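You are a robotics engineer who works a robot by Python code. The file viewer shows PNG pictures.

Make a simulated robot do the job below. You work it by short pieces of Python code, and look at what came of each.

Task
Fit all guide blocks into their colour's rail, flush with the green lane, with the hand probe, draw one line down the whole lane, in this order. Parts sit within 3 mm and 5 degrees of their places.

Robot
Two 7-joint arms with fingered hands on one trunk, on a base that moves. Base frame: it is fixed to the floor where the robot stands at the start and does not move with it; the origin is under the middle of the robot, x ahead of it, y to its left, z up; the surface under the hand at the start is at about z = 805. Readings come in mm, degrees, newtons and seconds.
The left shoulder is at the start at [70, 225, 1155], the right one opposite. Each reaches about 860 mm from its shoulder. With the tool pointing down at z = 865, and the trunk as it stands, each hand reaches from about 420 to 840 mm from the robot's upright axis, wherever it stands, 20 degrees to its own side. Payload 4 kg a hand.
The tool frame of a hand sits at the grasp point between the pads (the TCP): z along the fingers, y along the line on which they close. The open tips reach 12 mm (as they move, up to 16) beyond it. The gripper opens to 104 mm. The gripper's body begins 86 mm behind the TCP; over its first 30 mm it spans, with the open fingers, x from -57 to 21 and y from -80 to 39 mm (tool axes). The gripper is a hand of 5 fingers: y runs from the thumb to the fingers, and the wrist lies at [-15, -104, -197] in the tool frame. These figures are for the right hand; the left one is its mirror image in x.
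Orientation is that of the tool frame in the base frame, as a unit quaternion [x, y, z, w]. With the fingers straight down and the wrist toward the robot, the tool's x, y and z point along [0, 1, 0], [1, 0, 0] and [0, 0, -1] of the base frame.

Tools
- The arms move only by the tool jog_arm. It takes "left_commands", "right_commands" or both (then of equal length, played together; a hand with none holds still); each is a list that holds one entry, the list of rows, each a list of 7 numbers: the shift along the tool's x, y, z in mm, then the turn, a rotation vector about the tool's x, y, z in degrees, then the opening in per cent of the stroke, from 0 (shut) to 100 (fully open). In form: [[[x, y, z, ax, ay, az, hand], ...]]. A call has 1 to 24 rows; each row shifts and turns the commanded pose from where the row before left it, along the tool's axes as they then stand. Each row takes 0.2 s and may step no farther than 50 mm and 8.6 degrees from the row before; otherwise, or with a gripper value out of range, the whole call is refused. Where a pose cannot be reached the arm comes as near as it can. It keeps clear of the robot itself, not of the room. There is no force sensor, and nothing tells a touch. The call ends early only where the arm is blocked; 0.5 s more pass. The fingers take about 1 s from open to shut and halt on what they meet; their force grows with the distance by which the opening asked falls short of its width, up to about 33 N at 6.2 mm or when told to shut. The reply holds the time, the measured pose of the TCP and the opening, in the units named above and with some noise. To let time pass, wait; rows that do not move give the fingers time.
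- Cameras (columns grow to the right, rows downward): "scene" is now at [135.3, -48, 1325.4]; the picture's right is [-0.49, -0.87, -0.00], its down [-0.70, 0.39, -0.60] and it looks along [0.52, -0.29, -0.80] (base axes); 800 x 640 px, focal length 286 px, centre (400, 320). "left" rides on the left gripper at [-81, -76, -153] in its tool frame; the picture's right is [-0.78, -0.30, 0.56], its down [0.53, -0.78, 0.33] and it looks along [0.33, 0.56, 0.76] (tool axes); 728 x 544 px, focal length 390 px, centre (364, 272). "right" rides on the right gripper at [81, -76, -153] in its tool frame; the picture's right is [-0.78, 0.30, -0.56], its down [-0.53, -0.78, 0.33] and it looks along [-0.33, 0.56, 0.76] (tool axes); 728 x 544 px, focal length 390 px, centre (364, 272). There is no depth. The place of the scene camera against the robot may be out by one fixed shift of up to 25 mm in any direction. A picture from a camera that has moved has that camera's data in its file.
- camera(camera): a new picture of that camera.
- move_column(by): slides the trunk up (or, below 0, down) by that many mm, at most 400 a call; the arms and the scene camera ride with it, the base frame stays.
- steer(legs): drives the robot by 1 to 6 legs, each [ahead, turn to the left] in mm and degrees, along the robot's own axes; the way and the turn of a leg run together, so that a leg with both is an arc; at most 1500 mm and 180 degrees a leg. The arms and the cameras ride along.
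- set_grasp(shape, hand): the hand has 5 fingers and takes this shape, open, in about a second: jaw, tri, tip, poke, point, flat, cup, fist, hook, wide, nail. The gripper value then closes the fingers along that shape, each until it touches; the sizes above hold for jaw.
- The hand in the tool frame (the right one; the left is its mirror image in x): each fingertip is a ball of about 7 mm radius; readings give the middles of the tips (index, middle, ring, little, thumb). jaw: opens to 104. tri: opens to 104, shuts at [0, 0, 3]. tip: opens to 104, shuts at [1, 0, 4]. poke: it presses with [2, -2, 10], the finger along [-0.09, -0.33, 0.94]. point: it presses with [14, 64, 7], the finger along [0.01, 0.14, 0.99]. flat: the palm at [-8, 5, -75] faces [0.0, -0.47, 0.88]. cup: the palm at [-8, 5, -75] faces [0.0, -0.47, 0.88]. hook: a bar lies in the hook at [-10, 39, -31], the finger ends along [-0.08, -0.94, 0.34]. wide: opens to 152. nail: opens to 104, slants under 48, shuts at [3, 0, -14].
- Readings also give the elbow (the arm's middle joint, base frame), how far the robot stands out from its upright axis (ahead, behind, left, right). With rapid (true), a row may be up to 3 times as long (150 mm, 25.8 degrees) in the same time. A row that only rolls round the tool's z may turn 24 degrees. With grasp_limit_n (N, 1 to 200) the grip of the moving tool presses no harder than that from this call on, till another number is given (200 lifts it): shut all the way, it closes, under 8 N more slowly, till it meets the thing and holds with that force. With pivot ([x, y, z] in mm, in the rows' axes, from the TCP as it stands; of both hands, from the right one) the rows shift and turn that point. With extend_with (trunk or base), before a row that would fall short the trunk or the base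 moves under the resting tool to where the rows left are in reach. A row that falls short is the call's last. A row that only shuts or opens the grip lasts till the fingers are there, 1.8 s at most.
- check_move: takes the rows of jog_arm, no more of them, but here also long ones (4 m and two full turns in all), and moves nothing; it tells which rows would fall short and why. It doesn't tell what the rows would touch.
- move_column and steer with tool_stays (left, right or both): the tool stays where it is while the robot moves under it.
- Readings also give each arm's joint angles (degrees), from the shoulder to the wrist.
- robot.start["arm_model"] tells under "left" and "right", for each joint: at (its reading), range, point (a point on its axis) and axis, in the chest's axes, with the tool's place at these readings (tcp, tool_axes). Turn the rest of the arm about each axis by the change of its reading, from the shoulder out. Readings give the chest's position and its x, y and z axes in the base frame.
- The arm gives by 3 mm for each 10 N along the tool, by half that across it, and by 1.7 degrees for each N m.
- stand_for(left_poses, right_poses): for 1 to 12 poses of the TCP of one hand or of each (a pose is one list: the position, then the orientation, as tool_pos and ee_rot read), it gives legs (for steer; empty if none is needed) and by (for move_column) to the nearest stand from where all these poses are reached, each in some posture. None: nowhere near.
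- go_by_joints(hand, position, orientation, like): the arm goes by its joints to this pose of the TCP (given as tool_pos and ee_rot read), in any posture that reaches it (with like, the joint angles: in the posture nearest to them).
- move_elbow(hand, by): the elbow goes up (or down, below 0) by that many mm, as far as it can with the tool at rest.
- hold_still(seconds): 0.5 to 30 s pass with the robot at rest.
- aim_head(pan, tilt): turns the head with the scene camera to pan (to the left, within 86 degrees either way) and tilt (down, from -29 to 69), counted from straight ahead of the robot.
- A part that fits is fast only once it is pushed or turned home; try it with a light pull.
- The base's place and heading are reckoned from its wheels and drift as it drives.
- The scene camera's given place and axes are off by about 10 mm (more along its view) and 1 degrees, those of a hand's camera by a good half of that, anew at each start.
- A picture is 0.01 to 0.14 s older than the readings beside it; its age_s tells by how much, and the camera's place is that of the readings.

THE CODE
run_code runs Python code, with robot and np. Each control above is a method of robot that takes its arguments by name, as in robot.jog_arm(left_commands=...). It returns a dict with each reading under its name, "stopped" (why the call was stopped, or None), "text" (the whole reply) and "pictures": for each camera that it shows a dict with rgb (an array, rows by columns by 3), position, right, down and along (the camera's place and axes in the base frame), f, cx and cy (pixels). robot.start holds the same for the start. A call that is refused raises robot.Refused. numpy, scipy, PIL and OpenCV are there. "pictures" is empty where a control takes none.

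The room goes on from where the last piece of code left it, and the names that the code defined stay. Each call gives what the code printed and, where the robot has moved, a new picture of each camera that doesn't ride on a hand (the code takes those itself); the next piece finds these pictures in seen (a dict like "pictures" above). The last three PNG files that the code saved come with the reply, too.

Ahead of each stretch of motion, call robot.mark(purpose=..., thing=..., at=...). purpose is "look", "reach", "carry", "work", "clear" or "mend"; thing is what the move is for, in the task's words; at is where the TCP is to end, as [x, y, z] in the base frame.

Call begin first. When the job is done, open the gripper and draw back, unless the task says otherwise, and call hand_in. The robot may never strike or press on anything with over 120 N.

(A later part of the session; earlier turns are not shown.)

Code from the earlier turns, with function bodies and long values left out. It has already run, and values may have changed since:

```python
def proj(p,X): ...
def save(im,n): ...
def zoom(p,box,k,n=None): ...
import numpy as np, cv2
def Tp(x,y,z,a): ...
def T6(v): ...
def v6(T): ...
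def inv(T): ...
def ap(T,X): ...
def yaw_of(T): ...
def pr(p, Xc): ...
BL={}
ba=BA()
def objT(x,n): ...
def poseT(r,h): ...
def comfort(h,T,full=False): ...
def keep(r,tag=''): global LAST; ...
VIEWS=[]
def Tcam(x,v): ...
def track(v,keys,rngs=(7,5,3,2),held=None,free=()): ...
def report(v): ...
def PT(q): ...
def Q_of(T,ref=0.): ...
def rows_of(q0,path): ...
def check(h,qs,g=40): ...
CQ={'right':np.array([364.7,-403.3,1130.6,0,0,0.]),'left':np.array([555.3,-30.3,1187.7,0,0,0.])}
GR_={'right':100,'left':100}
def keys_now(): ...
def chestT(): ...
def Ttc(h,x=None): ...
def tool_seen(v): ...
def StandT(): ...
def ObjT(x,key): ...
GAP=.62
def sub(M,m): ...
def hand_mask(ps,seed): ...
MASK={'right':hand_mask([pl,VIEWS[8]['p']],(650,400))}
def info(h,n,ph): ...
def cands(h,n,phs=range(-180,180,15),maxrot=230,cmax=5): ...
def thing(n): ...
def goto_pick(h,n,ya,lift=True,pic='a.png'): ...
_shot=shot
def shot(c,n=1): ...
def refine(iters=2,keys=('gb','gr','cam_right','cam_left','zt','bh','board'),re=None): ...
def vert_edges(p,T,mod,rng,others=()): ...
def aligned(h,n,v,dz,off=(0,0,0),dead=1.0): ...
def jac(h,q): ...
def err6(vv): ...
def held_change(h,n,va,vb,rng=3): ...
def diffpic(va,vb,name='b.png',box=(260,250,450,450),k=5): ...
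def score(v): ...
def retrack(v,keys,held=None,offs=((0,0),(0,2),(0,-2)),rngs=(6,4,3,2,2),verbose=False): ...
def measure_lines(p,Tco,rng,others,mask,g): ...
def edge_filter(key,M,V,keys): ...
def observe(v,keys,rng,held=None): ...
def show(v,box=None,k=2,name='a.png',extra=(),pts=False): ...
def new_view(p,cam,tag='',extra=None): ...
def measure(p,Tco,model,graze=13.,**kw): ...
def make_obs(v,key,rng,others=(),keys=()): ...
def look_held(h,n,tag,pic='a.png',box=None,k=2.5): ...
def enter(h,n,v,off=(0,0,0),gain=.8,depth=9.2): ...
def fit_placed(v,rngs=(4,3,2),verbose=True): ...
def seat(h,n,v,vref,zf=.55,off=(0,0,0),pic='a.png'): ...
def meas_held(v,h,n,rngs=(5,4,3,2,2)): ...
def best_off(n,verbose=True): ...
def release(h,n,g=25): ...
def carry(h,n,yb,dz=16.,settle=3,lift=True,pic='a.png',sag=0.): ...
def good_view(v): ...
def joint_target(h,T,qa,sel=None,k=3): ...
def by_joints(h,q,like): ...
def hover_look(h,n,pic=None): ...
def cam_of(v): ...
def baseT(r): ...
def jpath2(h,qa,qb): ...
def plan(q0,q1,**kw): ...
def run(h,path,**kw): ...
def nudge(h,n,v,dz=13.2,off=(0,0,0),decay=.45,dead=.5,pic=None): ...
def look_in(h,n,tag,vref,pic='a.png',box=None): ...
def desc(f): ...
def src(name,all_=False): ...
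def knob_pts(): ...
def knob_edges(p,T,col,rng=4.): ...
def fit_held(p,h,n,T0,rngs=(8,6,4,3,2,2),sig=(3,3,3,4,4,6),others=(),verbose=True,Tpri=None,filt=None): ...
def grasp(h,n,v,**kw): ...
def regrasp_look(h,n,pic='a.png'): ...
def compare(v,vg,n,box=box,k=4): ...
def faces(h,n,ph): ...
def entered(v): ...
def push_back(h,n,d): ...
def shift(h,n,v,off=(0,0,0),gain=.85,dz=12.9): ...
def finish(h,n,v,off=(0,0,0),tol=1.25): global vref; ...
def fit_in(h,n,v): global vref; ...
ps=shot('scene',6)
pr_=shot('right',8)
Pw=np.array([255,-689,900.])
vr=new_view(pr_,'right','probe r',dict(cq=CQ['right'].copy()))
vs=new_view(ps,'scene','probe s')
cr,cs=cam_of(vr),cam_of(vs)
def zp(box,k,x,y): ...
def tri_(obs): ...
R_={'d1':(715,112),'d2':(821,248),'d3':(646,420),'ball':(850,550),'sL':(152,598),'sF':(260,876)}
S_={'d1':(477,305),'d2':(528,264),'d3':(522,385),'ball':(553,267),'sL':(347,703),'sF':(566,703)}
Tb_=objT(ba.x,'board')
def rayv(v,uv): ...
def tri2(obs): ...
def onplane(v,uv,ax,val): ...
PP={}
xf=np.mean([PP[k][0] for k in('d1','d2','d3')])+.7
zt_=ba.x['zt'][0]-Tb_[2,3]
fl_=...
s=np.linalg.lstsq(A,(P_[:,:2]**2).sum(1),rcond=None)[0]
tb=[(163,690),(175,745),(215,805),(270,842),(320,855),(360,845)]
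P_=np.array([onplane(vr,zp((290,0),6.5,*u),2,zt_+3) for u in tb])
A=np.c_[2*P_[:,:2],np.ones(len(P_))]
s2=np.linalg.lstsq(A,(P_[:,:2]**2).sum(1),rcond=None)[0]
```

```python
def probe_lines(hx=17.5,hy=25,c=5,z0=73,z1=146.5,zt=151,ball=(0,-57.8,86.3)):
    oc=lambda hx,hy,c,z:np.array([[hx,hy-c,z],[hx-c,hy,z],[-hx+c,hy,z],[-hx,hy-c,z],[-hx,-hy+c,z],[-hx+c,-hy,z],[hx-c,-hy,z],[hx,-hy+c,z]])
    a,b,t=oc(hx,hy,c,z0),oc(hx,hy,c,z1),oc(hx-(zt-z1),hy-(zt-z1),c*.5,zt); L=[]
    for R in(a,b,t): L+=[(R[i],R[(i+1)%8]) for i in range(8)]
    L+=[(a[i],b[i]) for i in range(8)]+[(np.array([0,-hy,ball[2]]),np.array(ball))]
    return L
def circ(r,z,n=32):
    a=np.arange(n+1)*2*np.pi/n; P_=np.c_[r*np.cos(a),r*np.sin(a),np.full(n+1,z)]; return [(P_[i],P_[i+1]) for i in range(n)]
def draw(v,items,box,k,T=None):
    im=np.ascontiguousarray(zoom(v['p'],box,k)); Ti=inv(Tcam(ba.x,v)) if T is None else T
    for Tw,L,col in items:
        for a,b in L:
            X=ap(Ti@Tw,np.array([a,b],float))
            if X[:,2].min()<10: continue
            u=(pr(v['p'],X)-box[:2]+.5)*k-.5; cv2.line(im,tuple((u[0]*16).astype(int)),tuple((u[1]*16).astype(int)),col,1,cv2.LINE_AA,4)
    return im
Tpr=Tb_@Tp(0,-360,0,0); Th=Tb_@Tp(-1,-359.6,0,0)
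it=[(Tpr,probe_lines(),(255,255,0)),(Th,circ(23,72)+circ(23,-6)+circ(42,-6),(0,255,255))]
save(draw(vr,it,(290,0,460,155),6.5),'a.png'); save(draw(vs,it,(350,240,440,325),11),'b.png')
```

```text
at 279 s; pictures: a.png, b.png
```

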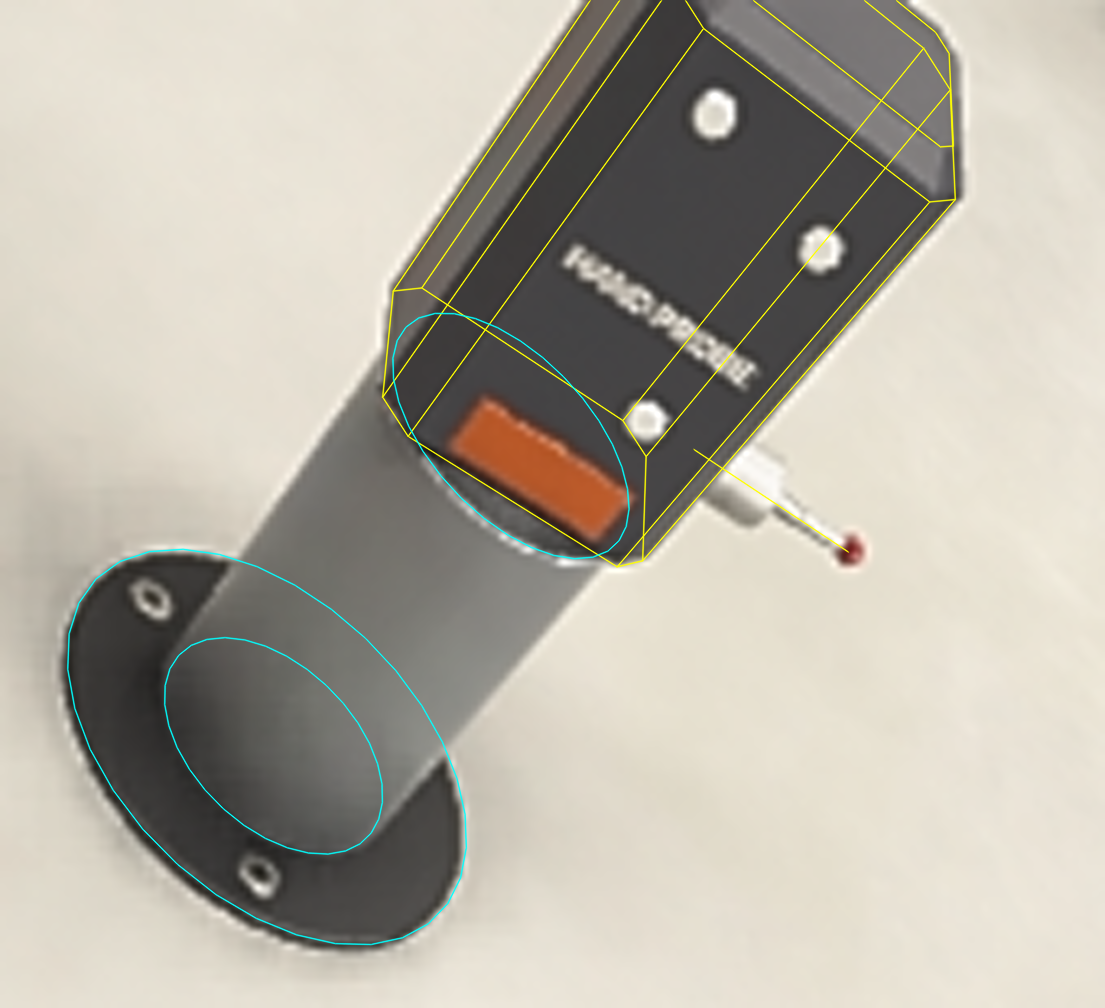

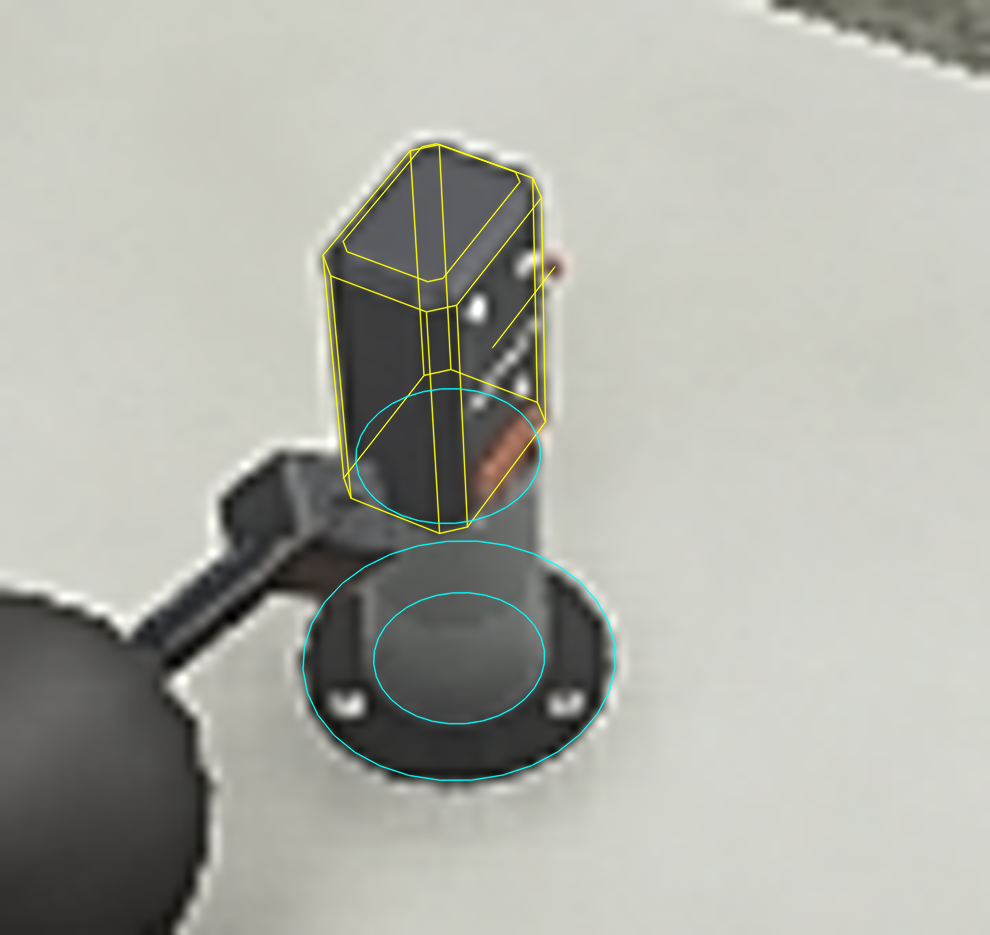

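```python
print(src('run',True)); print(src('plan',True)[:2600]); print(src('rows_of'),src('check'),src('comfort'),src('ik_all'),src('margin'),src('keep'))
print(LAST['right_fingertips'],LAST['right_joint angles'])
```

```text
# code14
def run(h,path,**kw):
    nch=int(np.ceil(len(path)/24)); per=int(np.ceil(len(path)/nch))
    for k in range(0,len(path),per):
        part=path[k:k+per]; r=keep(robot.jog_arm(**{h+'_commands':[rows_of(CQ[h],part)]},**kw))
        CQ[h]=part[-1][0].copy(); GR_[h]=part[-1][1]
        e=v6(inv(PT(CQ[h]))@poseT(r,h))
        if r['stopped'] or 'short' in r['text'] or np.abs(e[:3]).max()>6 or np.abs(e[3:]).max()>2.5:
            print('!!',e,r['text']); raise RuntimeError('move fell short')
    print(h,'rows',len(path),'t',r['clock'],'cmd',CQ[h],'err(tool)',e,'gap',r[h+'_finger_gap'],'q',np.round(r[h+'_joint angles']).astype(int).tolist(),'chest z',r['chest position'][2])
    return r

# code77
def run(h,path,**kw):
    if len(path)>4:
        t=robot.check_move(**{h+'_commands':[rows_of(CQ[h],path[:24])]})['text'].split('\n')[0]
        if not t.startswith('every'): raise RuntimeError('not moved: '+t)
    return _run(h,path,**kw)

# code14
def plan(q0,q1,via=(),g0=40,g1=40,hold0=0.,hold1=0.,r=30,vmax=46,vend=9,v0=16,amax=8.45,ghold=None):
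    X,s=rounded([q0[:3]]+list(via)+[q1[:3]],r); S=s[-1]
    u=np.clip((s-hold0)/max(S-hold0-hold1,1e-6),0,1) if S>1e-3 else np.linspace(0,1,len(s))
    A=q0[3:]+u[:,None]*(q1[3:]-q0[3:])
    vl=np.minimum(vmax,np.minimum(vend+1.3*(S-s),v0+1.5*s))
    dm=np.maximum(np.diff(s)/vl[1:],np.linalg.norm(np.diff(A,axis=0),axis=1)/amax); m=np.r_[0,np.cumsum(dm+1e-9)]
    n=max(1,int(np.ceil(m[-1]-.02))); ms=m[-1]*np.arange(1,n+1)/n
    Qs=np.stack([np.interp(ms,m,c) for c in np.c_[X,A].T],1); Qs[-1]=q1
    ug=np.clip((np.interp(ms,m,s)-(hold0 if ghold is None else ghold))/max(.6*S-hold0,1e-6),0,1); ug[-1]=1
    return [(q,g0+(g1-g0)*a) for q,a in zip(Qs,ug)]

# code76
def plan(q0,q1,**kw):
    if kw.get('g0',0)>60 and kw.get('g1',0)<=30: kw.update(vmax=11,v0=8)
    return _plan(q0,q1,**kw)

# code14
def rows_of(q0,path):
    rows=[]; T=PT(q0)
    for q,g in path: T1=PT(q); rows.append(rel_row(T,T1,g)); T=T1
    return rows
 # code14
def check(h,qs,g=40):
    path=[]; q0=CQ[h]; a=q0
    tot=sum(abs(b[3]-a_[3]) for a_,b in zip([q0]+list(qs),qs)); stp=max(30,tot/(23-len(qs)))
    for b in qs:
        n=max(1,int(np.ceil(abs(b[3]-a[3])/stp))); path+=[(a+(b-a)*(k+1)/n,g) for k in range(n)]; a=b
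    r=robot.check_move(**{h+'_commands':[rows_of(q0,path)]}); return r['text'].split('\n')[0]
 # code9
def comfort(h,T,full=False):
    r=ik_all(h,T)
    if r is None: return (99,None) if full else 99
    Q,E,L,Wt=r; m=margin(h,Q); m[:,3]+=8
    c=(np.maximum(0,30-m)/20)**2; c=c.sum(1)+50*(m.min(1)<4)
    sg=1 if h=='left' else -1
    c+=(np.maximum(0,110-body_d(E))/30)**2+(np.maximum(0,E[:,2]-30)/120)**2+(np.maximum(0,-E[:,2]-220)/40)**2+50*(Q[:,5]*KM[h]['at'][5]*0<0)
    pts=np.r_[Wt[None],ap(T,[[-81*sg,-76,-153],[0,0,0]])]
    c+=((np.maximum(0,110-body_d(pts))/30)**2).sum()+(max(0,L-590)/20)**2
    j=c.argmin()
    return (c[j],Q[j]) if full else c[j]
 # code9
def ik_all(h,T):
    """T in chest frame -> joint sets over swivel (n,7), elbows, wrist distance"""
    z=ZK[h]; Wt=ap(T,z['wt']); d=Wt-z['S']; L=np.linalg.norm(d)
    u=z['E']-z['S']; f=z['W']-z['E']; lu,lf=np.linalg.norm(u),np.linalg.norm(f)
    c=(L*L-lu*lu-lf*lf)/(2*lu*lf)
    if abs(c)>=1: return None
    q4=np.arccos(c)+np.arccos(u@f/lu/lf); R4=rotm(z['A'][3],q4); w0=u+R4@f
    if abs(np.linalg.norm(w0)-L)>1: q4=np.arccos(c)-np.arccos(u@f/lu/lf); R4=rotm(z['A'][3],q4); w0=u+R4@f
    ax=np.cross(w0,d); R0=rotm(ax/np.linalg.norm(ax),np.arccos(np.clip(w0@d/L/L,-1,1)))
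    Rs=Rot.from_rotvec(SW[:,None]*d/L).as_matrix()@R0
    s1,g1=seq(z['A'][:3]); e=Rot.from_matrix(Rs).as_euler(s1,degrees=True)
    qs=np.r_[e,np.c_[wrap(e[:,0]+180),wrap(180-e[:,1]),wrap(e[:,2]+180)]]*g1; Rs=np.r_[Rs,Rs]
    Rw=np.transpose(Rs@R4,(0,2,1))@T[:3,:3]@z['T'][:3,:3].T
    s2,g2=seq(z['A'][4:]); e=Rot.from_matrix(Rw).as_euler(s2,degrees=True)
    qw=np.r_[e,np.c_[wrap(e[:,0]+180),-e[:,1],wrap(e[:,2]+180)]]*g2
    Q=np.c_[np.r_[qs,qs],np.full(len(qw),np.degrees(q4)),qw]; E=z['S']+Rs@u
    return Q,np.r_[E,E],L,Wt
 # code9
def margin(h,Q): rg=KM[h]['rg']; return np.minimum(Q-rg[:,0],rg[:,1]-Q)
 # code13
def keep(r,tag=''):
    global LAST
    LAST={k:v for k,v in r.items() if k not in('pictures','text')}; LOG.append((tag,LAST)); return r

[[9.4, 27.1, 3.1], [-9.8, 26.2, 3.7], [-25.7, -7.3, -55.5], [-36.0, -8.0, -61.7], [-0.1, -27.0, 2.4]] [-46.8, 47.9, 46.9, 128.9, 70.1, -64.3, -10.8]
at 279 s; pictures: none, as the robot has not moved
```

```python
Sb=inv(StandT())@objT(ba.x,'board'); YB=yaw_of(Sb); print('board yaw',YB,Sb[:3,3])
def bq(X,Y,Z,yaw,tx=0,ty=0): return np.r_[ap(Sb,np.array([X,Y,Z],float)),YB+yaw,tx,ty]
Ci=inv(chestT())
for yb in (0,-45,-60,-90,-120,90):
    out=[]
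    for P_ in [(0,-360,123),(0,-360,215),(10,-180,120),(-30,-60,120),(30,100,120),(-10,180,120)]:
        c,Q=comfort('right',Ci@PT(bq(*P_,yb)),True); out.append((round(float(c),1),None if Q is None else Q.round().astype(int).tolist()))
    print(yb); [print('    ',o) for o in out]
    print('   ',check('right',[bq(0,-360,190,yb),bq(0,-360,123,yb),bq(0,-360,225,yb),bq(-10,180,170,yb),bq(-10,180,120,yb),bq(30,100,120,yb),bq(-30,-60,120,yb),bq(10,-180,120,yb)]))
for P_,yb in [((220,330,85),-110),((220,330,85),-90),((230,300,85),-120)]:
    c,Q=comfort('left',Ci@PT(bq(*P_,yb)),True); print(P_,yb,c,Q.round(),check('left',[CQ['left']+[0,0,45,0,0,0],bq(*P_,yb)]))
```

```text
board yaw -16.26265028491421 [ 361.57 -346.33  810.65]
0
     (0.0, [87, 54, -110, 83, 95, -30, -7])
     (0.0, [101, 56, -114, 88, 100, -38, -5])
     (0.0, [86, 47, -112, 109, 49, -39, 50])
     (0.0, [87, 37, -117, 125, 31, -55, 79])
     (0.0, [76, 8, -105, 112, 33, -73, 84])
     (1.4, [64, -2, -100, 114, 26, -89, 84])
    right hand would fall short: row 4, 5, 6, 7, 8 (row 4: the arm would meet the other arm; short by 363.0 mm and 0.0 degrees; the last pose is in reach with the trunk moved by -100.0 mm; with extend_with the robot looks for a place from which the rows are in reach)
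-45
     (0.0, [91, 49, -116, 93, 48, -50, 80])
     (0.0, [96, 54, -107, 98, 57, -60, 69])
     (0.0, [88, 35, -115, 111, 39, -72, 105])
     (0.0, [87, 21, -117, 123, 40, -88, 125])
     (0.9, [87, -10, -114, 102, 53, -92, 132])
     (4.2, [75, -19, -108, 100, 47, -107, 134])
    right hand would fall short: row 4, 5, 6, 7, 8 (row 4: the arm would meet the other arm; short by 383.0 mm and 0.0 degrees; the last pose is in reach with the trunk moved by -150.0 mm; with extend_with the robot looks for a place from which the rows are in reach)
-60
     (0.0, [89, 46, -113, 93, 47, -62, 93])
     (0.0, [94, 50, -104, 97, 53, -72, 84])
     (0.0, [86, 31, -112, 108, 44, -83, 117])
     (0.1, [92, 14, -120, 119, 51, -91, 140])
     (1.5, [91, -16, -116, 96, -115, 93, -36])
     (53.9, [90, -28, -116, 94, -110, 97, -27])
    right hand would fall short: row 5, 6, 7, 8, 9 (row 5: the arm would meet the other arm; short by 382.0 mm and 0.0 degrees; the last pose is in reach with the trunk moved by -150.0 mm; with extend_with the robot looks for a place from which the rows are in reach)
-90
     (0.0, [86, 38, -109, 85, 52, -82, 115])
     (0.0, [97, 40, -109, 90, 60, -88, 111])
     (0.1, [95, 18, -122, 98, -114, 88, -37])
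     (0.3, [95, 5, -121, 108, -107, 94, -17])
     (52.6, [92, -23, -118, 82, -95, 97, -18])
     (54.7, [87, -32, -114, 80, -95, 104, -10])
    right hand would fall short: row 6, 7, 8, 9, 10 (row 6: the arm would meet the other arm; short by 380.0 mm and 0.0 degrees; the last pose is in reach with the trunk moved by -100.0 mm; with extend_with the robot looks for a place from which the rows are in reach)
-120
     (0.1, [92, 25, -122, 70, 75, -87, 136])
     (0.3, [103, 28, -122, 75, 81, -93, 133])
     (0.3, [96, 10, -126, 84, -93, 91, -20])
     (0.4, [98, 0, -125, 95, -85, 92, -1])
     (53.4, [89, -26, -118, 67, -81, 102, -2])
     (55.2, [89, -35, -118, 67, -75, 101, 7])
    right hand would fall short: row 7, 8, 9, 10, 11 (row 7: the arm would meet the other arm; short by 366.0 mm and 0.0 degrees; the last pose is in reach with the trunk moved by -100.0 mm; with extend_with the robot looks for a place from which the rows are in reach)
90
     (99.0, None)
     (6.1, [90, 23, -117, 22, -35, 103, 55])
     (0.0, [84, 31, -107, 70, 132, -70, -98])
     (0.0, [88, 32, -113, 95, 126, -52, -80])
     (0.0, [85, 8, -109, 87, 119, -46, -61])
     (0.0, [66, 5, -90, 95, 88, -60, -38])
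    right hand would fall short: row 5, 7, 8, 9, 10, 11 (row 5: the arm is stretched; short by 46.0 mm and 0.0 degrees; the last pose is in reach with the trunk moved by 50.0 mm; with extend_with the robot looks for a place from which the rows are in reach)
(220, 330, 85) -110 0.0 [  8.  60.  -9.  87.  96. -81. -78.] every row is in reach
(220, 330, 85) -90 0.0 [ -2.  49.  10.  96.  81. -80. -60.] every row is in reach
(230, 300, 85) -120 0.0 [ 26.  61. -30.  81. 101. -81. -86.] every row is in reach
at 279 s; pictures: scene
```

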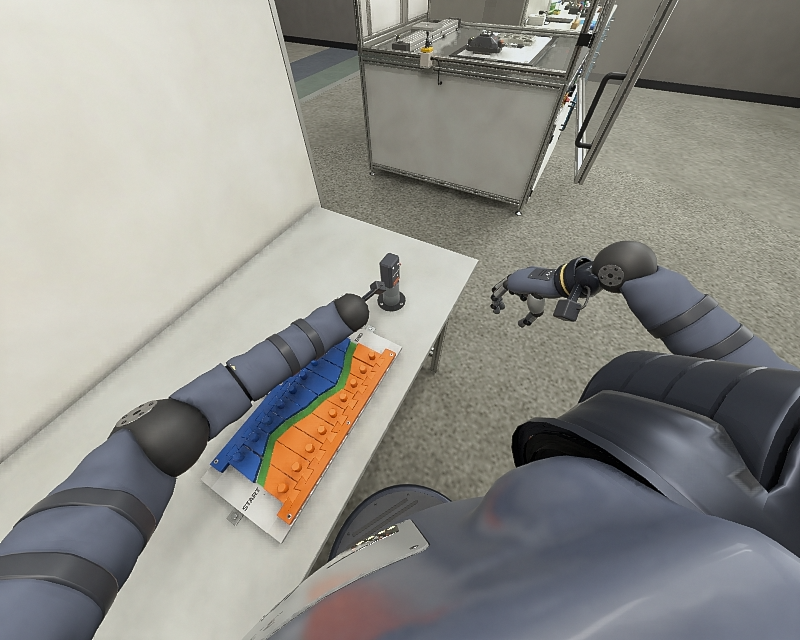

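```python
Tt=tool_seen(vr); Ti=inv(Tt)
def tool_plane(v,uv,x):
    o,d=rayv(v,uv); o=ap(Ti,o); d=Ti[:3,:3]@d; return o+d*(x-o[0])/d[0]
for uv in [(478,293),(417,222),(388,253)]: print(uv,[tool_plane(vr,uv,x) for x in (17,-19,-30)])
Tm=poseT(LAST,'right'); Tw=StandT()@Tm
def boxT(depth,dx=0): return Tw@T6([dx,0,-depth,0,0,0])@np.array([[0,1,0,0],[1,0,0,0],[0,0,-1,0],[0,0,0,1.]])@Tp(0,0,-151,0)
tips=[(np.array(t)-[0,0,1],np.array(t)+[0,0,1]) for t in LAST['right_fingertips']]
it=[(boxT(28),probe_lines(18,26,6),(255,255,0)),(Tw,tips,(255,0,0))]
save(np.concatenate([zoom(vs['p'],(480,255,590,340),6),draw(vs,it,(480,255,590,340),6)],0),'a.png')
save(draw(vr,it,(220,150,600,480),2.6),'b.png')
```

```text
(478, 293) [array([ 17.  , -14.05, -81.77]), array([-19.  ,  22.69, -43.61]), array([-30.  ,  33.91, -31.94])]
(417, 222) [array([ 17.  ,  42.93, -35.42]), array([-19.  , 110.79,  28.07]), array([-30.  , 131.52,  47.47])]
(388, 253) [array([ 17.  ,  32.54, -17.83]), array([-19.  ,  94.71,  55.26]), array([-30.  , 113.71,  77.59])]
at 279 s; pictures: a.png, b.png
```

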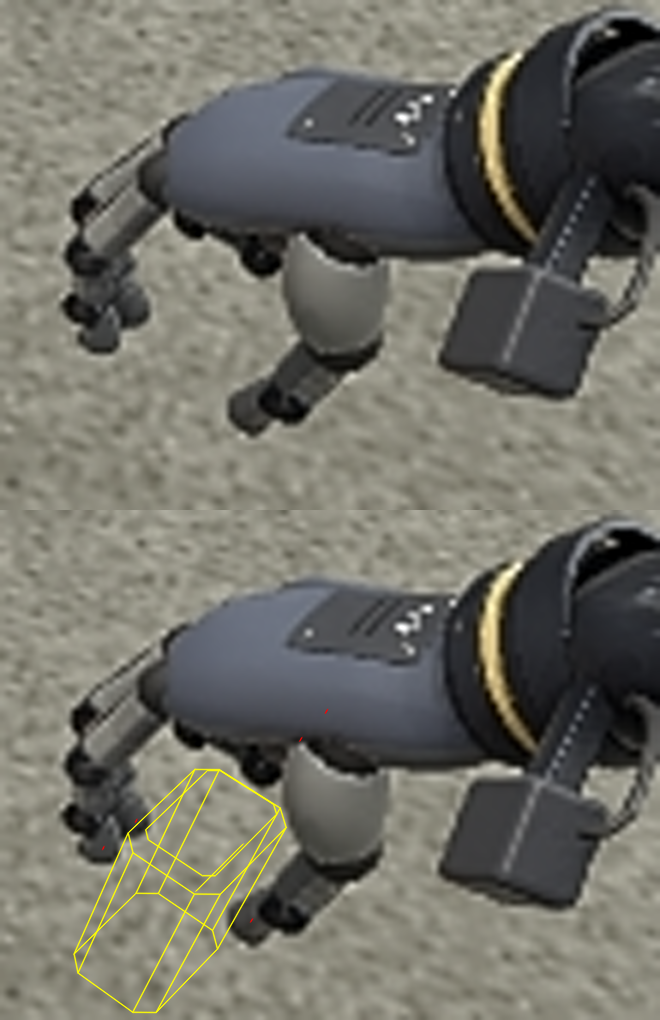

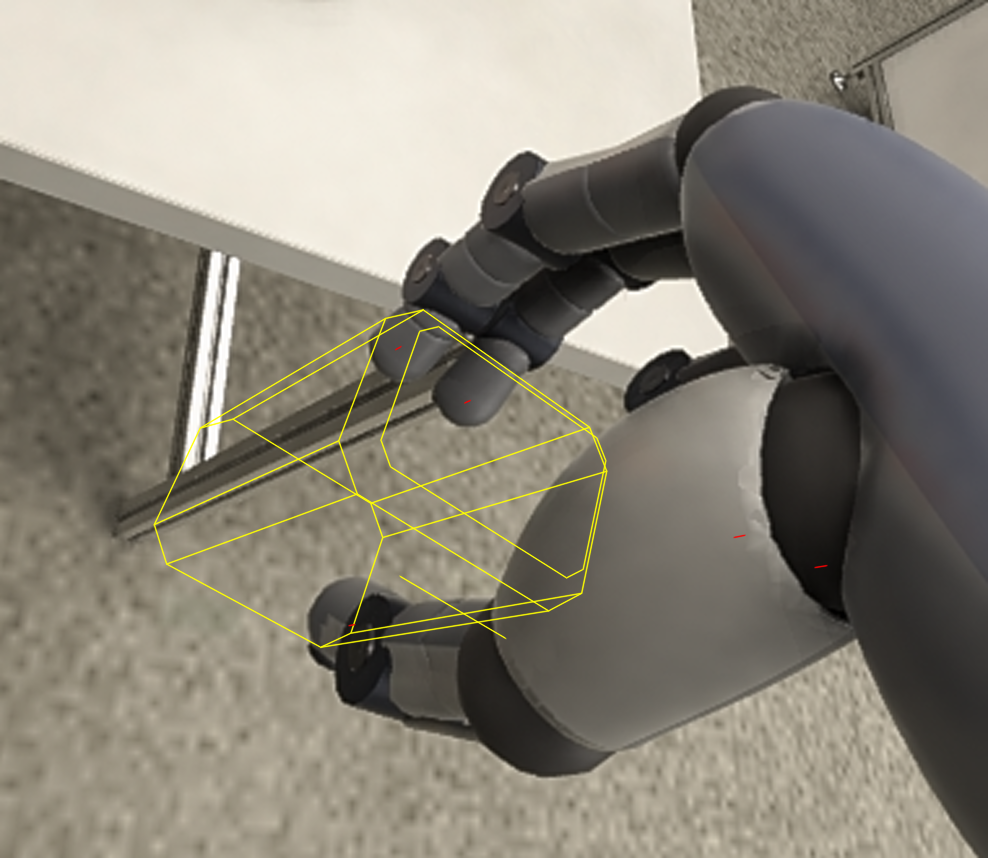

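```python
pl=VIEWS[-3]['p'] if VIEWS[-3]['cam']=='left' else [x for x in VIEWS if x['cam']=='left'][-1]['p']
pts={'S':(-10,180,0),'Stop':(-10,180,160),'k':(30,100,0),'mid':(0,20,0),'E':(10,-180,0),'H':(0,-360,70)}
for P_,yb in [((220,330,85),-110),((200,330,70),-110),((180,340,60),-105),((220,260,70),-125),((150,330,70),-100),((160,300,70),-105)]:
    Tc=StandT()@PT(bq(*P_,yb))@Ttc('left'); cb=ap(inv(Tb_),Tc[:3,3]); o=[]
    for k,X in pts.items():
        Xc=ap(inv(Tc),ap(Tb_,np.array(X,float))); u=pr(pl,Xc); ins=0<=u[0]<727 and 0<=u[1]<543
        o.append((k,u.round().astype(int).tolist(),int(Xc[2]),'hid' if ins and MASK['left'][int(u[1]),int(u[0])] else ''))
    print(P_,yb,'cam',cb.round(),o)
```

```text
(220, 330, 85) -110 cam [165. 426. 233.] [('S', [493, 40], 314, ''), ('Stop', [396, -217], 193, ''), ('k', [401, 61], 370, ''), ('mid', [374, 24], 418, ''), ('E', [289, 11], 547, ''), ('H', [213, -46], 608, '')]
(200, 330, 70) -110 cam [145. 426. 218.] [('S', [470, 46], 305, ''), ('Stop', [354, -220], 184, ''), ('k', [379, 67], 361, ''), ('mid', [354, 28], 409, ''), ('E', [273, 14], 538, ''), ('H', [197, -44], 599, '')]
(180, 340, 60) -105 cam [117. 430. 208.] [('S', [467, 45], 294, ''), ('Stop', [340, -239], 172, ''), ('k', [376, 60], 351, ''), ('mid', [356, 15], 396, ''), ('E', [280, -7], 523, ''), ('H', [208, -73], 582, '')]
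(220, 260, 70) -125 cam [191. 367. 218.] [('S', [475, 58], 298, ''), ('Stop', [357, -210], 176, ''), ('k', [376, 99], 347, ''), ('mid', [335, 71], 401, ''), ('E', [237, 79], 530, ''), ('H', [146, 40], 594, '')]
(150, 330, 70) -100 cam [ 79. 415. 218.] [('S', [476, 82], 289, ''), ('Stop', [352, -183], 167, ''), ('k', [387, 84], 347, ''), ('mid', [371, 31], 389, ''), ('E', [299, -7], 513, ''), ('H', [231, -83], 568, '')]
(160, 300, 70) -105 cam [ 97. 390. 218.] [('S', [488, 92], 280, ''), ('Stop', [366, -182], 158, ''), ('k', [390, 99], 336, ''), ('mid', [368, 48], 382, ''), ('E', [287, 17], 509, ''), ('H', [212, -53], 567, '')]
at 279 s; pictures: none, as the robot has not moved
```

```python
def bqp(X,Y,Z,yaw,pitch):
    q=bq(X,Y,Z,yaw); T=PT(q)@T6([0,0,0,-pitch,0,0]); return Q_of(T,q[3])
pts={'S':(-10,180,0),'S70':(-10,180,70),'k':(30,100,0),'mid':(0,20,0),'E':(10,-180,0),'H':(0,-360,70)}
for P_,yb,pi_ in [((200,270,110),-120,20),((200,290,110),-112,20),((190,280,130),-112,22),((170,300,120),-105,22),((220,230,130),-125,20)]:
    q=bqp(*P_,yb,pi_); Tc=StandT()@PT(q)@Ttc('left'); cb=ap(inv(Tb_),Tc[:3,3]); o=[]
    for k,X in pts.items():
        Xc=ap(inv(Tc),ap(Tb_,np.array(X,float))); u=pr(pl,Xc); ins=0<=u[0]<727 and 0<=u[1]<543
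        o.append((k,u.round().astype(int).tolist(),int(Xc[2]),'hid' if ins and MASK['left'][int(u[1]),int(u[0])] else ''))
    c,Q=comfort('left',Ci@PT(q),True)
    print(P_,yb,q,'toolz',(inv(Sb)@PT(q))[:3,2],'cam',cb.round(),round(c,1),Q.round(),'\n    ',o)
```

```text
(200, 270, 110) -120 [ 629.18 -143.14  920.65 -136.26  -20.     -0.  ] toolz [-0.17 -0.3  -0.94] cam [185. 414. 224.] 0.0 [ 19.  57. -20.  78. 117. -85. -92.] 
     [('S', [540, 181], 337, ''), ('S70', [505, 117], 300, ''), ('k', [451, 205], 400, ''), ('mid', [423, 179], 471, ''), ('E', [346, 177], 639, ''), ('H', [286, 142], 756, '')]
(200, 290, 110) -112 [ 634.78 -123.94  920.65 -128.26  -20.     -0.  ] toolz [-0.13 -0.32 -0.94] cam [165. 430. 224.] 0.0 [  7.  55.  -4.  83. 112. -84. -87.] 
     [('S', [560, 170], 330, ''), ('S70', [526, 103], 293, ''), ('k', [470, 187], 398, ''), ('mid', [446, 157], 466, ''), ('E', [374, 148], 637, ''), ('H', [318, 109], 754, '')]
(190, 280, 130) -112 [ 622.38 -130.74  940.65 -128.26  -22.     -0.  ] toolz [-0.14 -0.35 -0.93] cam [157. 424. 240.] 0.0 [  5.  55.  -2.  87. 113. -84. -84.] 
     [('S', [575, 204], 331, ''), ('S70', [542, 140], 296, ''), ('k', [483, 217], 400, ''), ('mid', [459, 185], 470, ''), ('E', [386, 171], 644, ''), ('H', [331, 131], 766, '')]
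(170, 300, 120) -105 [ 608.78 -105.94  930.65 -121.26  -22.      0.  ] toolz [-0.1  -0.36 -0.93] cam [120. 439. 230.] 0.0 [ -7.  49.  13.  94. 107. -83. -79.] 
     [('S', [567, 202], 323, ''), ('S70', [533, 137], 289, ''), ('k', [480, 208], 397, ''), ('mid', [464, 171], 463, ''), ('E', [399, 150], 636, ''), ('H', [350, 105], 756, '')]
(220, 230, 130) -125 [ 637.18 -187.14  940.65 -141.26  -20.     -0.  ] toolz [-0.2  -0.28 -0.94] cam [218. 375. 244.] 0.0 [ 44.  60. -51.  72. 128. -82. -96.] 
     [('S', [579, 186], 332, ''), ('S70', [549, 121], 295, ''), ('k', [482, 215], 391, ''), ('mid', [443, 191], 463, ''), ('E', [354, 194], 628, ''), ('H', [286, 162], 743, '')]
at 279 s; pictures: none, as the robot has not moved
```

```python
def run2(pl_,pr2,**kw):
    n=max(len(pl_),len(pr2)); pl_=pl_+[pl_[-1]]*(n-len(pl_)); pr2=[(CQ['right'].copy(),GR_['right'])]*(n-len(pr2))+pr2; assert n<=24
    a=dict(left_commands=[rows_of(CQ['left'],pl_)],right_commands=[rows_of(CQ['right'],pr2)])
    t=robot.check_move(**a)['text']; print(t[:400]); 
    return a,pl_,pr2,t
qL=bqp(190,280,120,-115,20); q0=CQ['left']
pL=plan(q0,qL,via=[np.r_[q0[:2],q0[2]+55]],g0=25,g1=38,hold0=25,r=25,vend=14,v0=20)
qH=bq(0,-360,182,0)
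pR=plan(CQ['right'],qH,via=[bq(-45,-357,198,0)[:3]],g0=38,g1=56,r=25,vend=10,v0=16)
print(len(pL),len(pR))
a,pL2,pR2,t=run2(pL,pR)
```

```text
14 8
every row is in reach
left fingertips at the last pose, as now bent (base frame): [[611.0, -134.0, 931.0], [623.0, -145.0, 930.0], [661.0, -127.0, 991.0], [671.0, -133.0, 994.0], [630.0, -124.0, 924.0]]
right fingertips at the last pose, as now bent (base frame): [[290.0, -691.0, 990.0], [285.0, -708.0, 990.0], [248.0, -714.0, 1049.0], [244.0, -724.0, 1056.0], [235.0, -685.0, 990.0]]
at 279 s; pictures: scene
```

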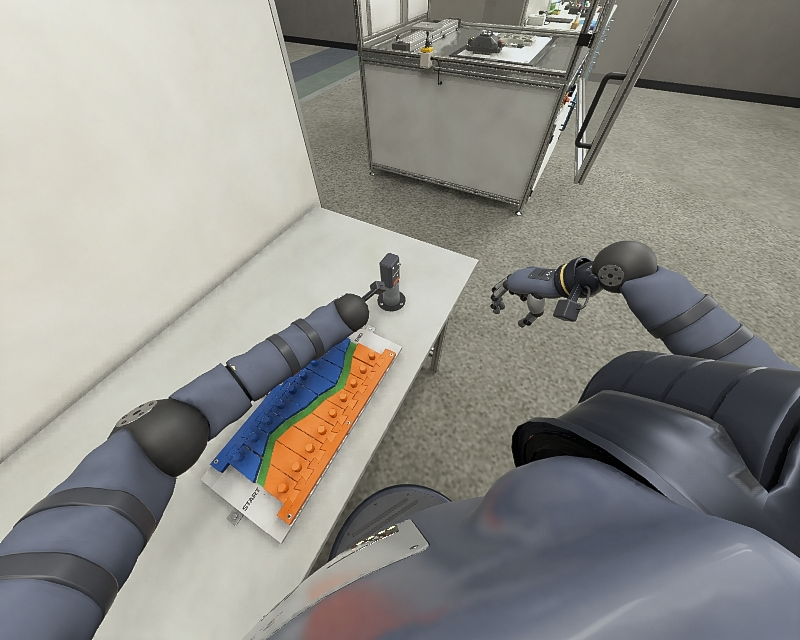

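```python
release('left','B1'); ba.add('B1p',[-GAP-.7,.25,.5],np.array([.5,.45,.8]))
robot.mark(purpose='reach',thing='hand probe',at=[float(x) for x in bq(0,-360,126,0)[:3]])
r=keep(robot.jog_arm(**a))
for h,p_ in (('left',pL2),('right',pR2)):
    CQ[h]=p_[-1][0].copy(); GR_[h]=p_[-1][1]; print(h,v6(inv(PT(CQ[h]))@poseT(r,h)),r[h+'_finger_gap'],np.round(r[h+'_joint angles']),r[h+'_elbow'])
print(r['stopped'],r['clock'],r['right_fingertips'],r['chest position'])
vl=new_view(shot('left',4),'left','park',dict(cq=CQ['left'].copy())); track(vl,keys_now(),(7,5,3,2)); report(vl)
vh=new_view(shot('right',4),'right','over probe',dict(cq=CQ['right'].copy())); track(vh,keys_now(),(7,5,3,2)); report(vh)
it=[(Tpr,probe_lines(18,26,6),(255,255,0)),(Th,circ(23.5,72)+circ(23.5,-6)+circ(42,-6),(0,255,255))]
save(draw(vh,it,(0,0,728,544),1.6),'a.png'); save(zoom(vl['p'],(300,80,728,330),3),'b.png')
```

```text
left rows 1 t 280.8 cmd [ 368.53 -515.78  837.66  -26.4    -1.17    1.66] err(tool) [1.01 0.39 2.3  0.4  0.02 0.17] gap 26.1 q [57, -8, -88, 61, 20, -86, 98] chest z 1271.7
left [ 0.76 -0.28  1.01  0.1   0.13 -0.1 ] 39.1 [  81.   76. -114.   85.  -22.   60.   69.] [590.5, 197.2, 1244.7]
right [-0.47  1.53 -0.55  0.07 -0.09 -0.  ] 56.8 [ 44.  43. -30.  86.  63. -72. -13.] [-91.8, -517.1, 1103.0]
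None 285.9 [[9.6, 36.6, 3.2], [-8.8, 36.6, 4.3], [-25.7, -7.3, -55.5], [-36.0, -8.0, -61.7], [-0.4, -36.9, 2.5]] [73.3, -34.1, 1269.8]
v135 left park [-1.31 -0.56  0.17 -0.05 -0.02 -0.1 ] board:158/0.29 O1p:17/0.30 O2p:17/0.59 O3p:86/0.37 O4p:41/0.48 O5p:21/0.29 O6p:22/0.36 O7p:19/0.37 O8p:23/0.33 O9p:20/0.18 B1p:12/0.17 B2p:13/0.33 B3p:14/0.23 B4p:78/0.24 B5p:14/0.17 B6p:13/0.47 B7p:22/0.36 B8p:13/0.22 B9p:15/0.49
v136 right over probe [-0.17 -0.64  1.32  0.01  0.03  0.01] board:83/0.12 B1p:65/0.68
at 286 s; pictures: scene, a.png, b.png
```

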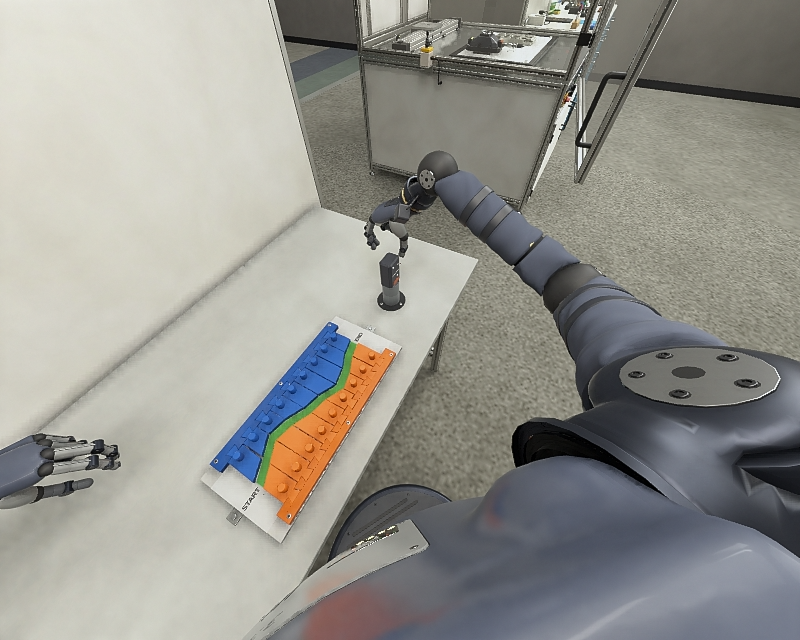

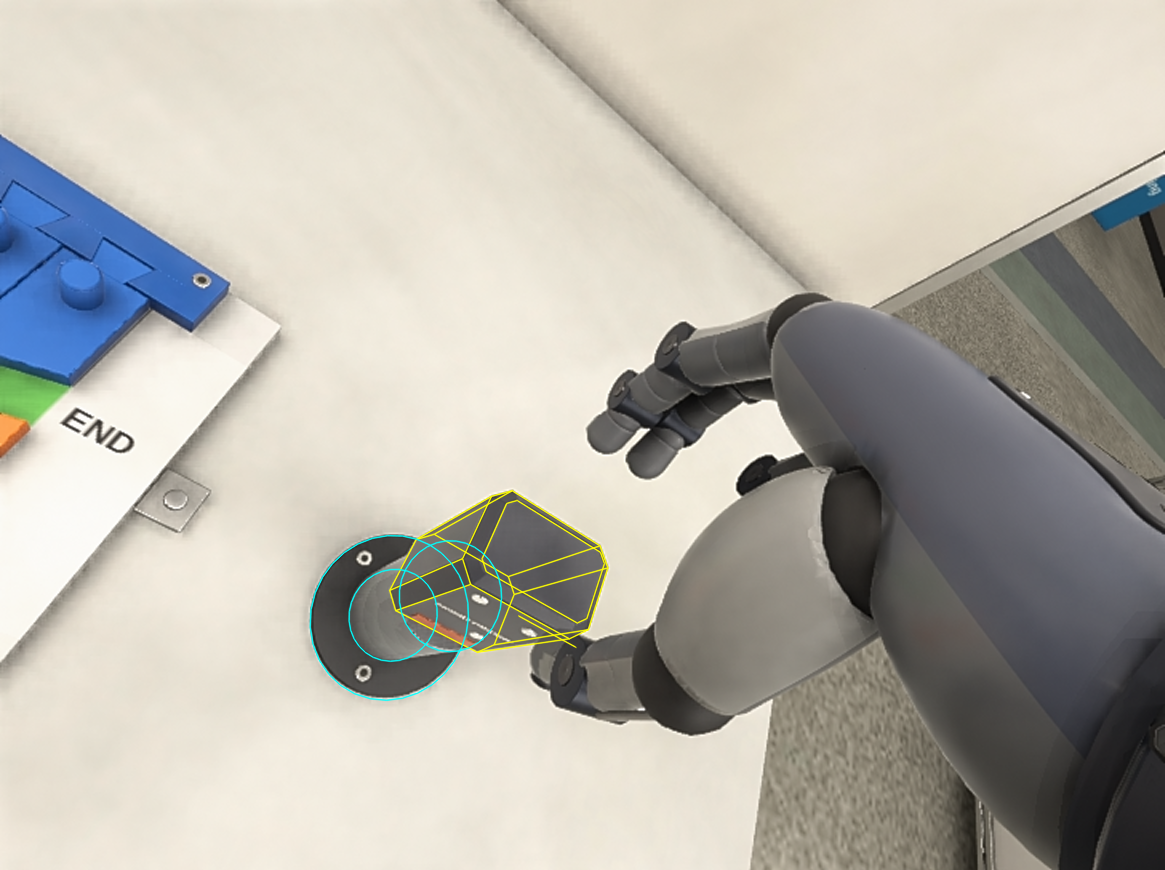

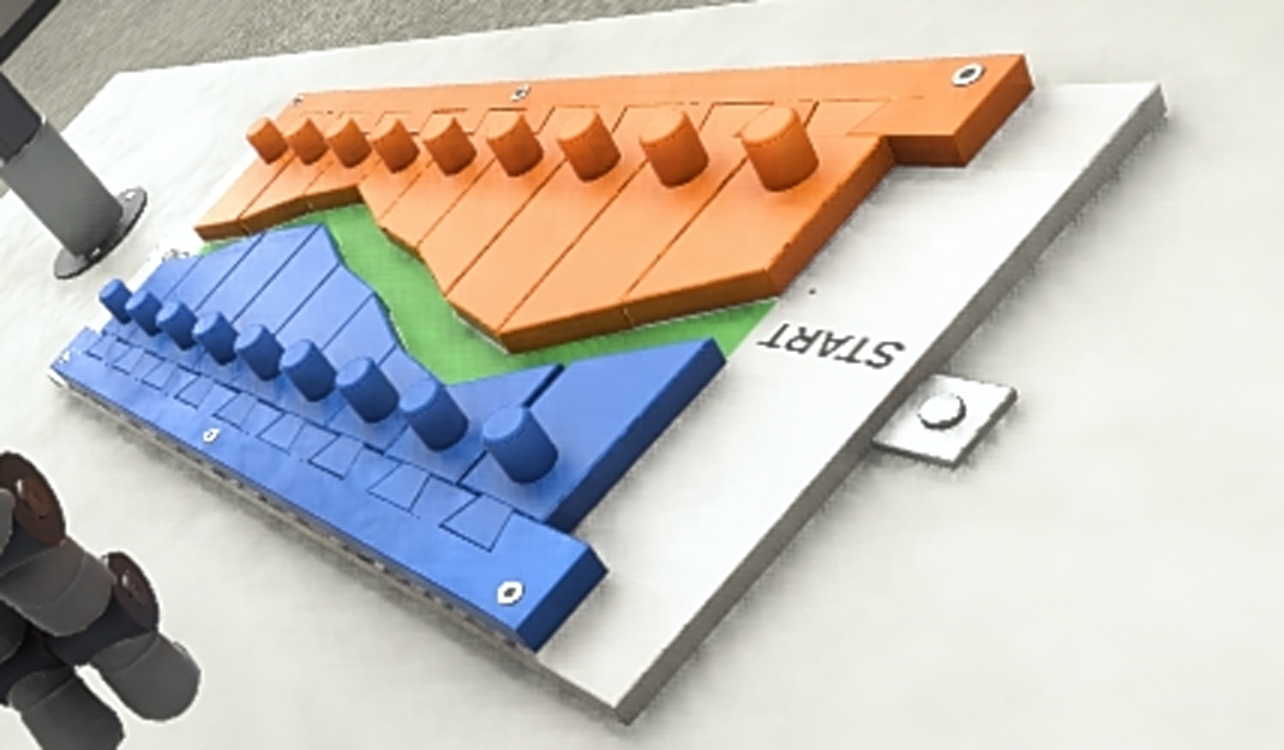

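```python
fit_placed(vl,verbose=False); fit_placed(vh,verbose=False)
for k in keys_now():
    if k.endswith('p'): print(k,BL[k[:2]]['i'],ba.x[k]+[GAP,0,0])
dot=onplane(vl,zp((300,80),3,812,291),2,0); print('dot',dot)
ims=[]
for i,vv in enumerate(VIEWS[:56]):
    X=ap(inv(Tcam(ba.x,vv)),ap(Tb_,dot))
    if X[2]>50:
        uv=pr(vv['p'],X); H_,W_=vv['p']['rgb'].shape[:2]
        if 20<uv[0]<W_-20 and 20<uv[1]<H_-20 and vv['cam']!='scene' and len(ims)<6:
            print(i,vv['cam'],vv['tag'],uv.round(),X[2].round()); u=uv.round().astype(int); ims.append(zoom(vv['p'],(u[0]-20,u[1]-20,u[0]+20,u[1]+20),5))
save(np.concatenate(ims,1),'a.png')
print('tool seen - cmd',ap(inv(Tb_),tool_seen(vh)[:3,3]),yaw_of(inv(Tb_)@tool_seen(vh)@np.array([[0,1,0,0],[1,0,0,0],[0,0,-1,0],[0,0,0,1.]])))
save(draw(vh,it,(180,290,400,450),5),'b.png')
```

```text
O1p 3 [ 0.33 -0.27  0.11]
O2p 5 [-0.91  0.43  0.98]
O3p 0 [ 0.49 -0.46  0.04]
O4p 1 [-0.32  0.1   0.87]
O5p 8 [ 0.01  0.35 -0.84]
O6p 6 [-0.19 -0.49  0.88]
O7p 4 [-0.83  0.3   0.52]
O8p 7 [ 0.32 -0.67  0.1 ]
O9p 2 [ 0.21 -0.5   0.69]
B1p 8 [-1.02  0.24  0.67]
B2p 7 [-0.13 -0.32  1.08]
B3p 6 [0.21 0.06 0.16]
B4p 0 [ 0.09  0.25 -1.65]
B5p 3 [ 0.36 -0.06  0.31]
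B6p 5 [-0.43 -0.   -0.21]
B7p 1 [ 0.48 -0.36  0.44]
B8p 4 [-0.33  0.38 -0.34]
B9p 2 [-0.16 -0.12  1.1 ]
dot [-25.96 187.79   0.  ]
29 right over slot [482. 221.] 342.0
30 right at slot [471. 217.] 342.0
31 right entering [474. 213.] 340.0
32 right seated [482. 210.] 334.0
35 right over slot [243. 176.] 224.0
36 right at slot [249. 175.] 226.0
tool seen - cmd [   1.41 -359.84  181.67] 0.13179861383778455
at 286 s; pictures: a.png, b.png
```

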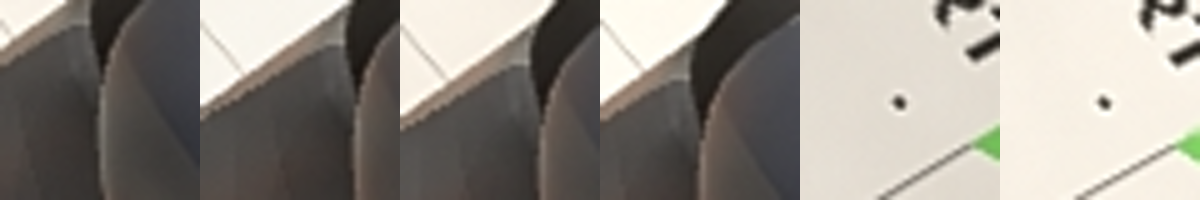

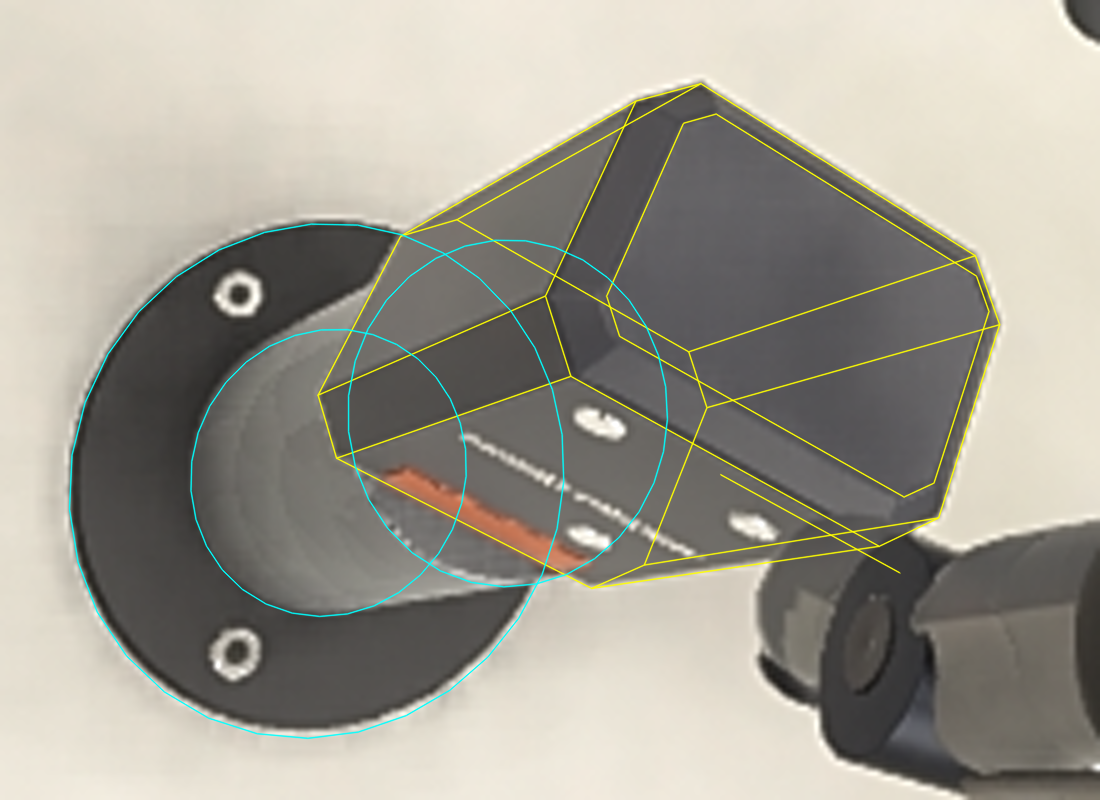

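```python
h='right'; q0=CQ[h]; qG=bq(-.8,-360,126,0)
path=plan(q0,qG,g0=56,g1=50,vend=6,v0=12,vmax=22)+[(qG,0)]
robot.mark(purpose='reach',thing='hand probe',at=[float(x) for x in qG[:3]])
r=run(h,path,grasp_limit_n=200); print(r['right_fingertips'])
def shot_r(n=3):
    p=_shot('right',n); return p
vG=new_view(shot_r(4),'right','probe gripped',dict(cq=CQ[h].copy())); track(vG,keys_now(),(7,5,3,2)); report(vG)
print('tool',ap(inv(Tb_),tool_seen(vG)[:3,3]))
save(np.concatenate([zoom(vG['p'],(180,230,500,470),2.2),draw(vG,it,(180,230,500,470),2.2)],1),'a.png')
ps=shot('scene',3); save(zoom(ps,(340,200,450,325),7),'b.png')
```

```text
right rows 5 t 288.7 cmd [ 259.99 -691.7   936.65  -16.26    0.      0.  ] err(tool) [-0.32  1.77  0.95  0.    0.   -0.  ] gap 27.5 q [39, 42, -31, 83, 62, -66, -16] chest z 1269.2
[[8.0, 21.9, 3.6], [-10.1, 22.2, 3.9], [-25.1, -7.6, -60.0], [-35.8, -6.8, -66.4], [0.8, -22.8, 2.7]]
v137 right probe gripped [ 0.88  0.3   0.81 -0.11  0.05  0.05] board:114/0.12 B1p:72/0.42
tool [  -0.72 -359.93  125.31]
at 289 s; pictures: scene, a.png, b.png
```

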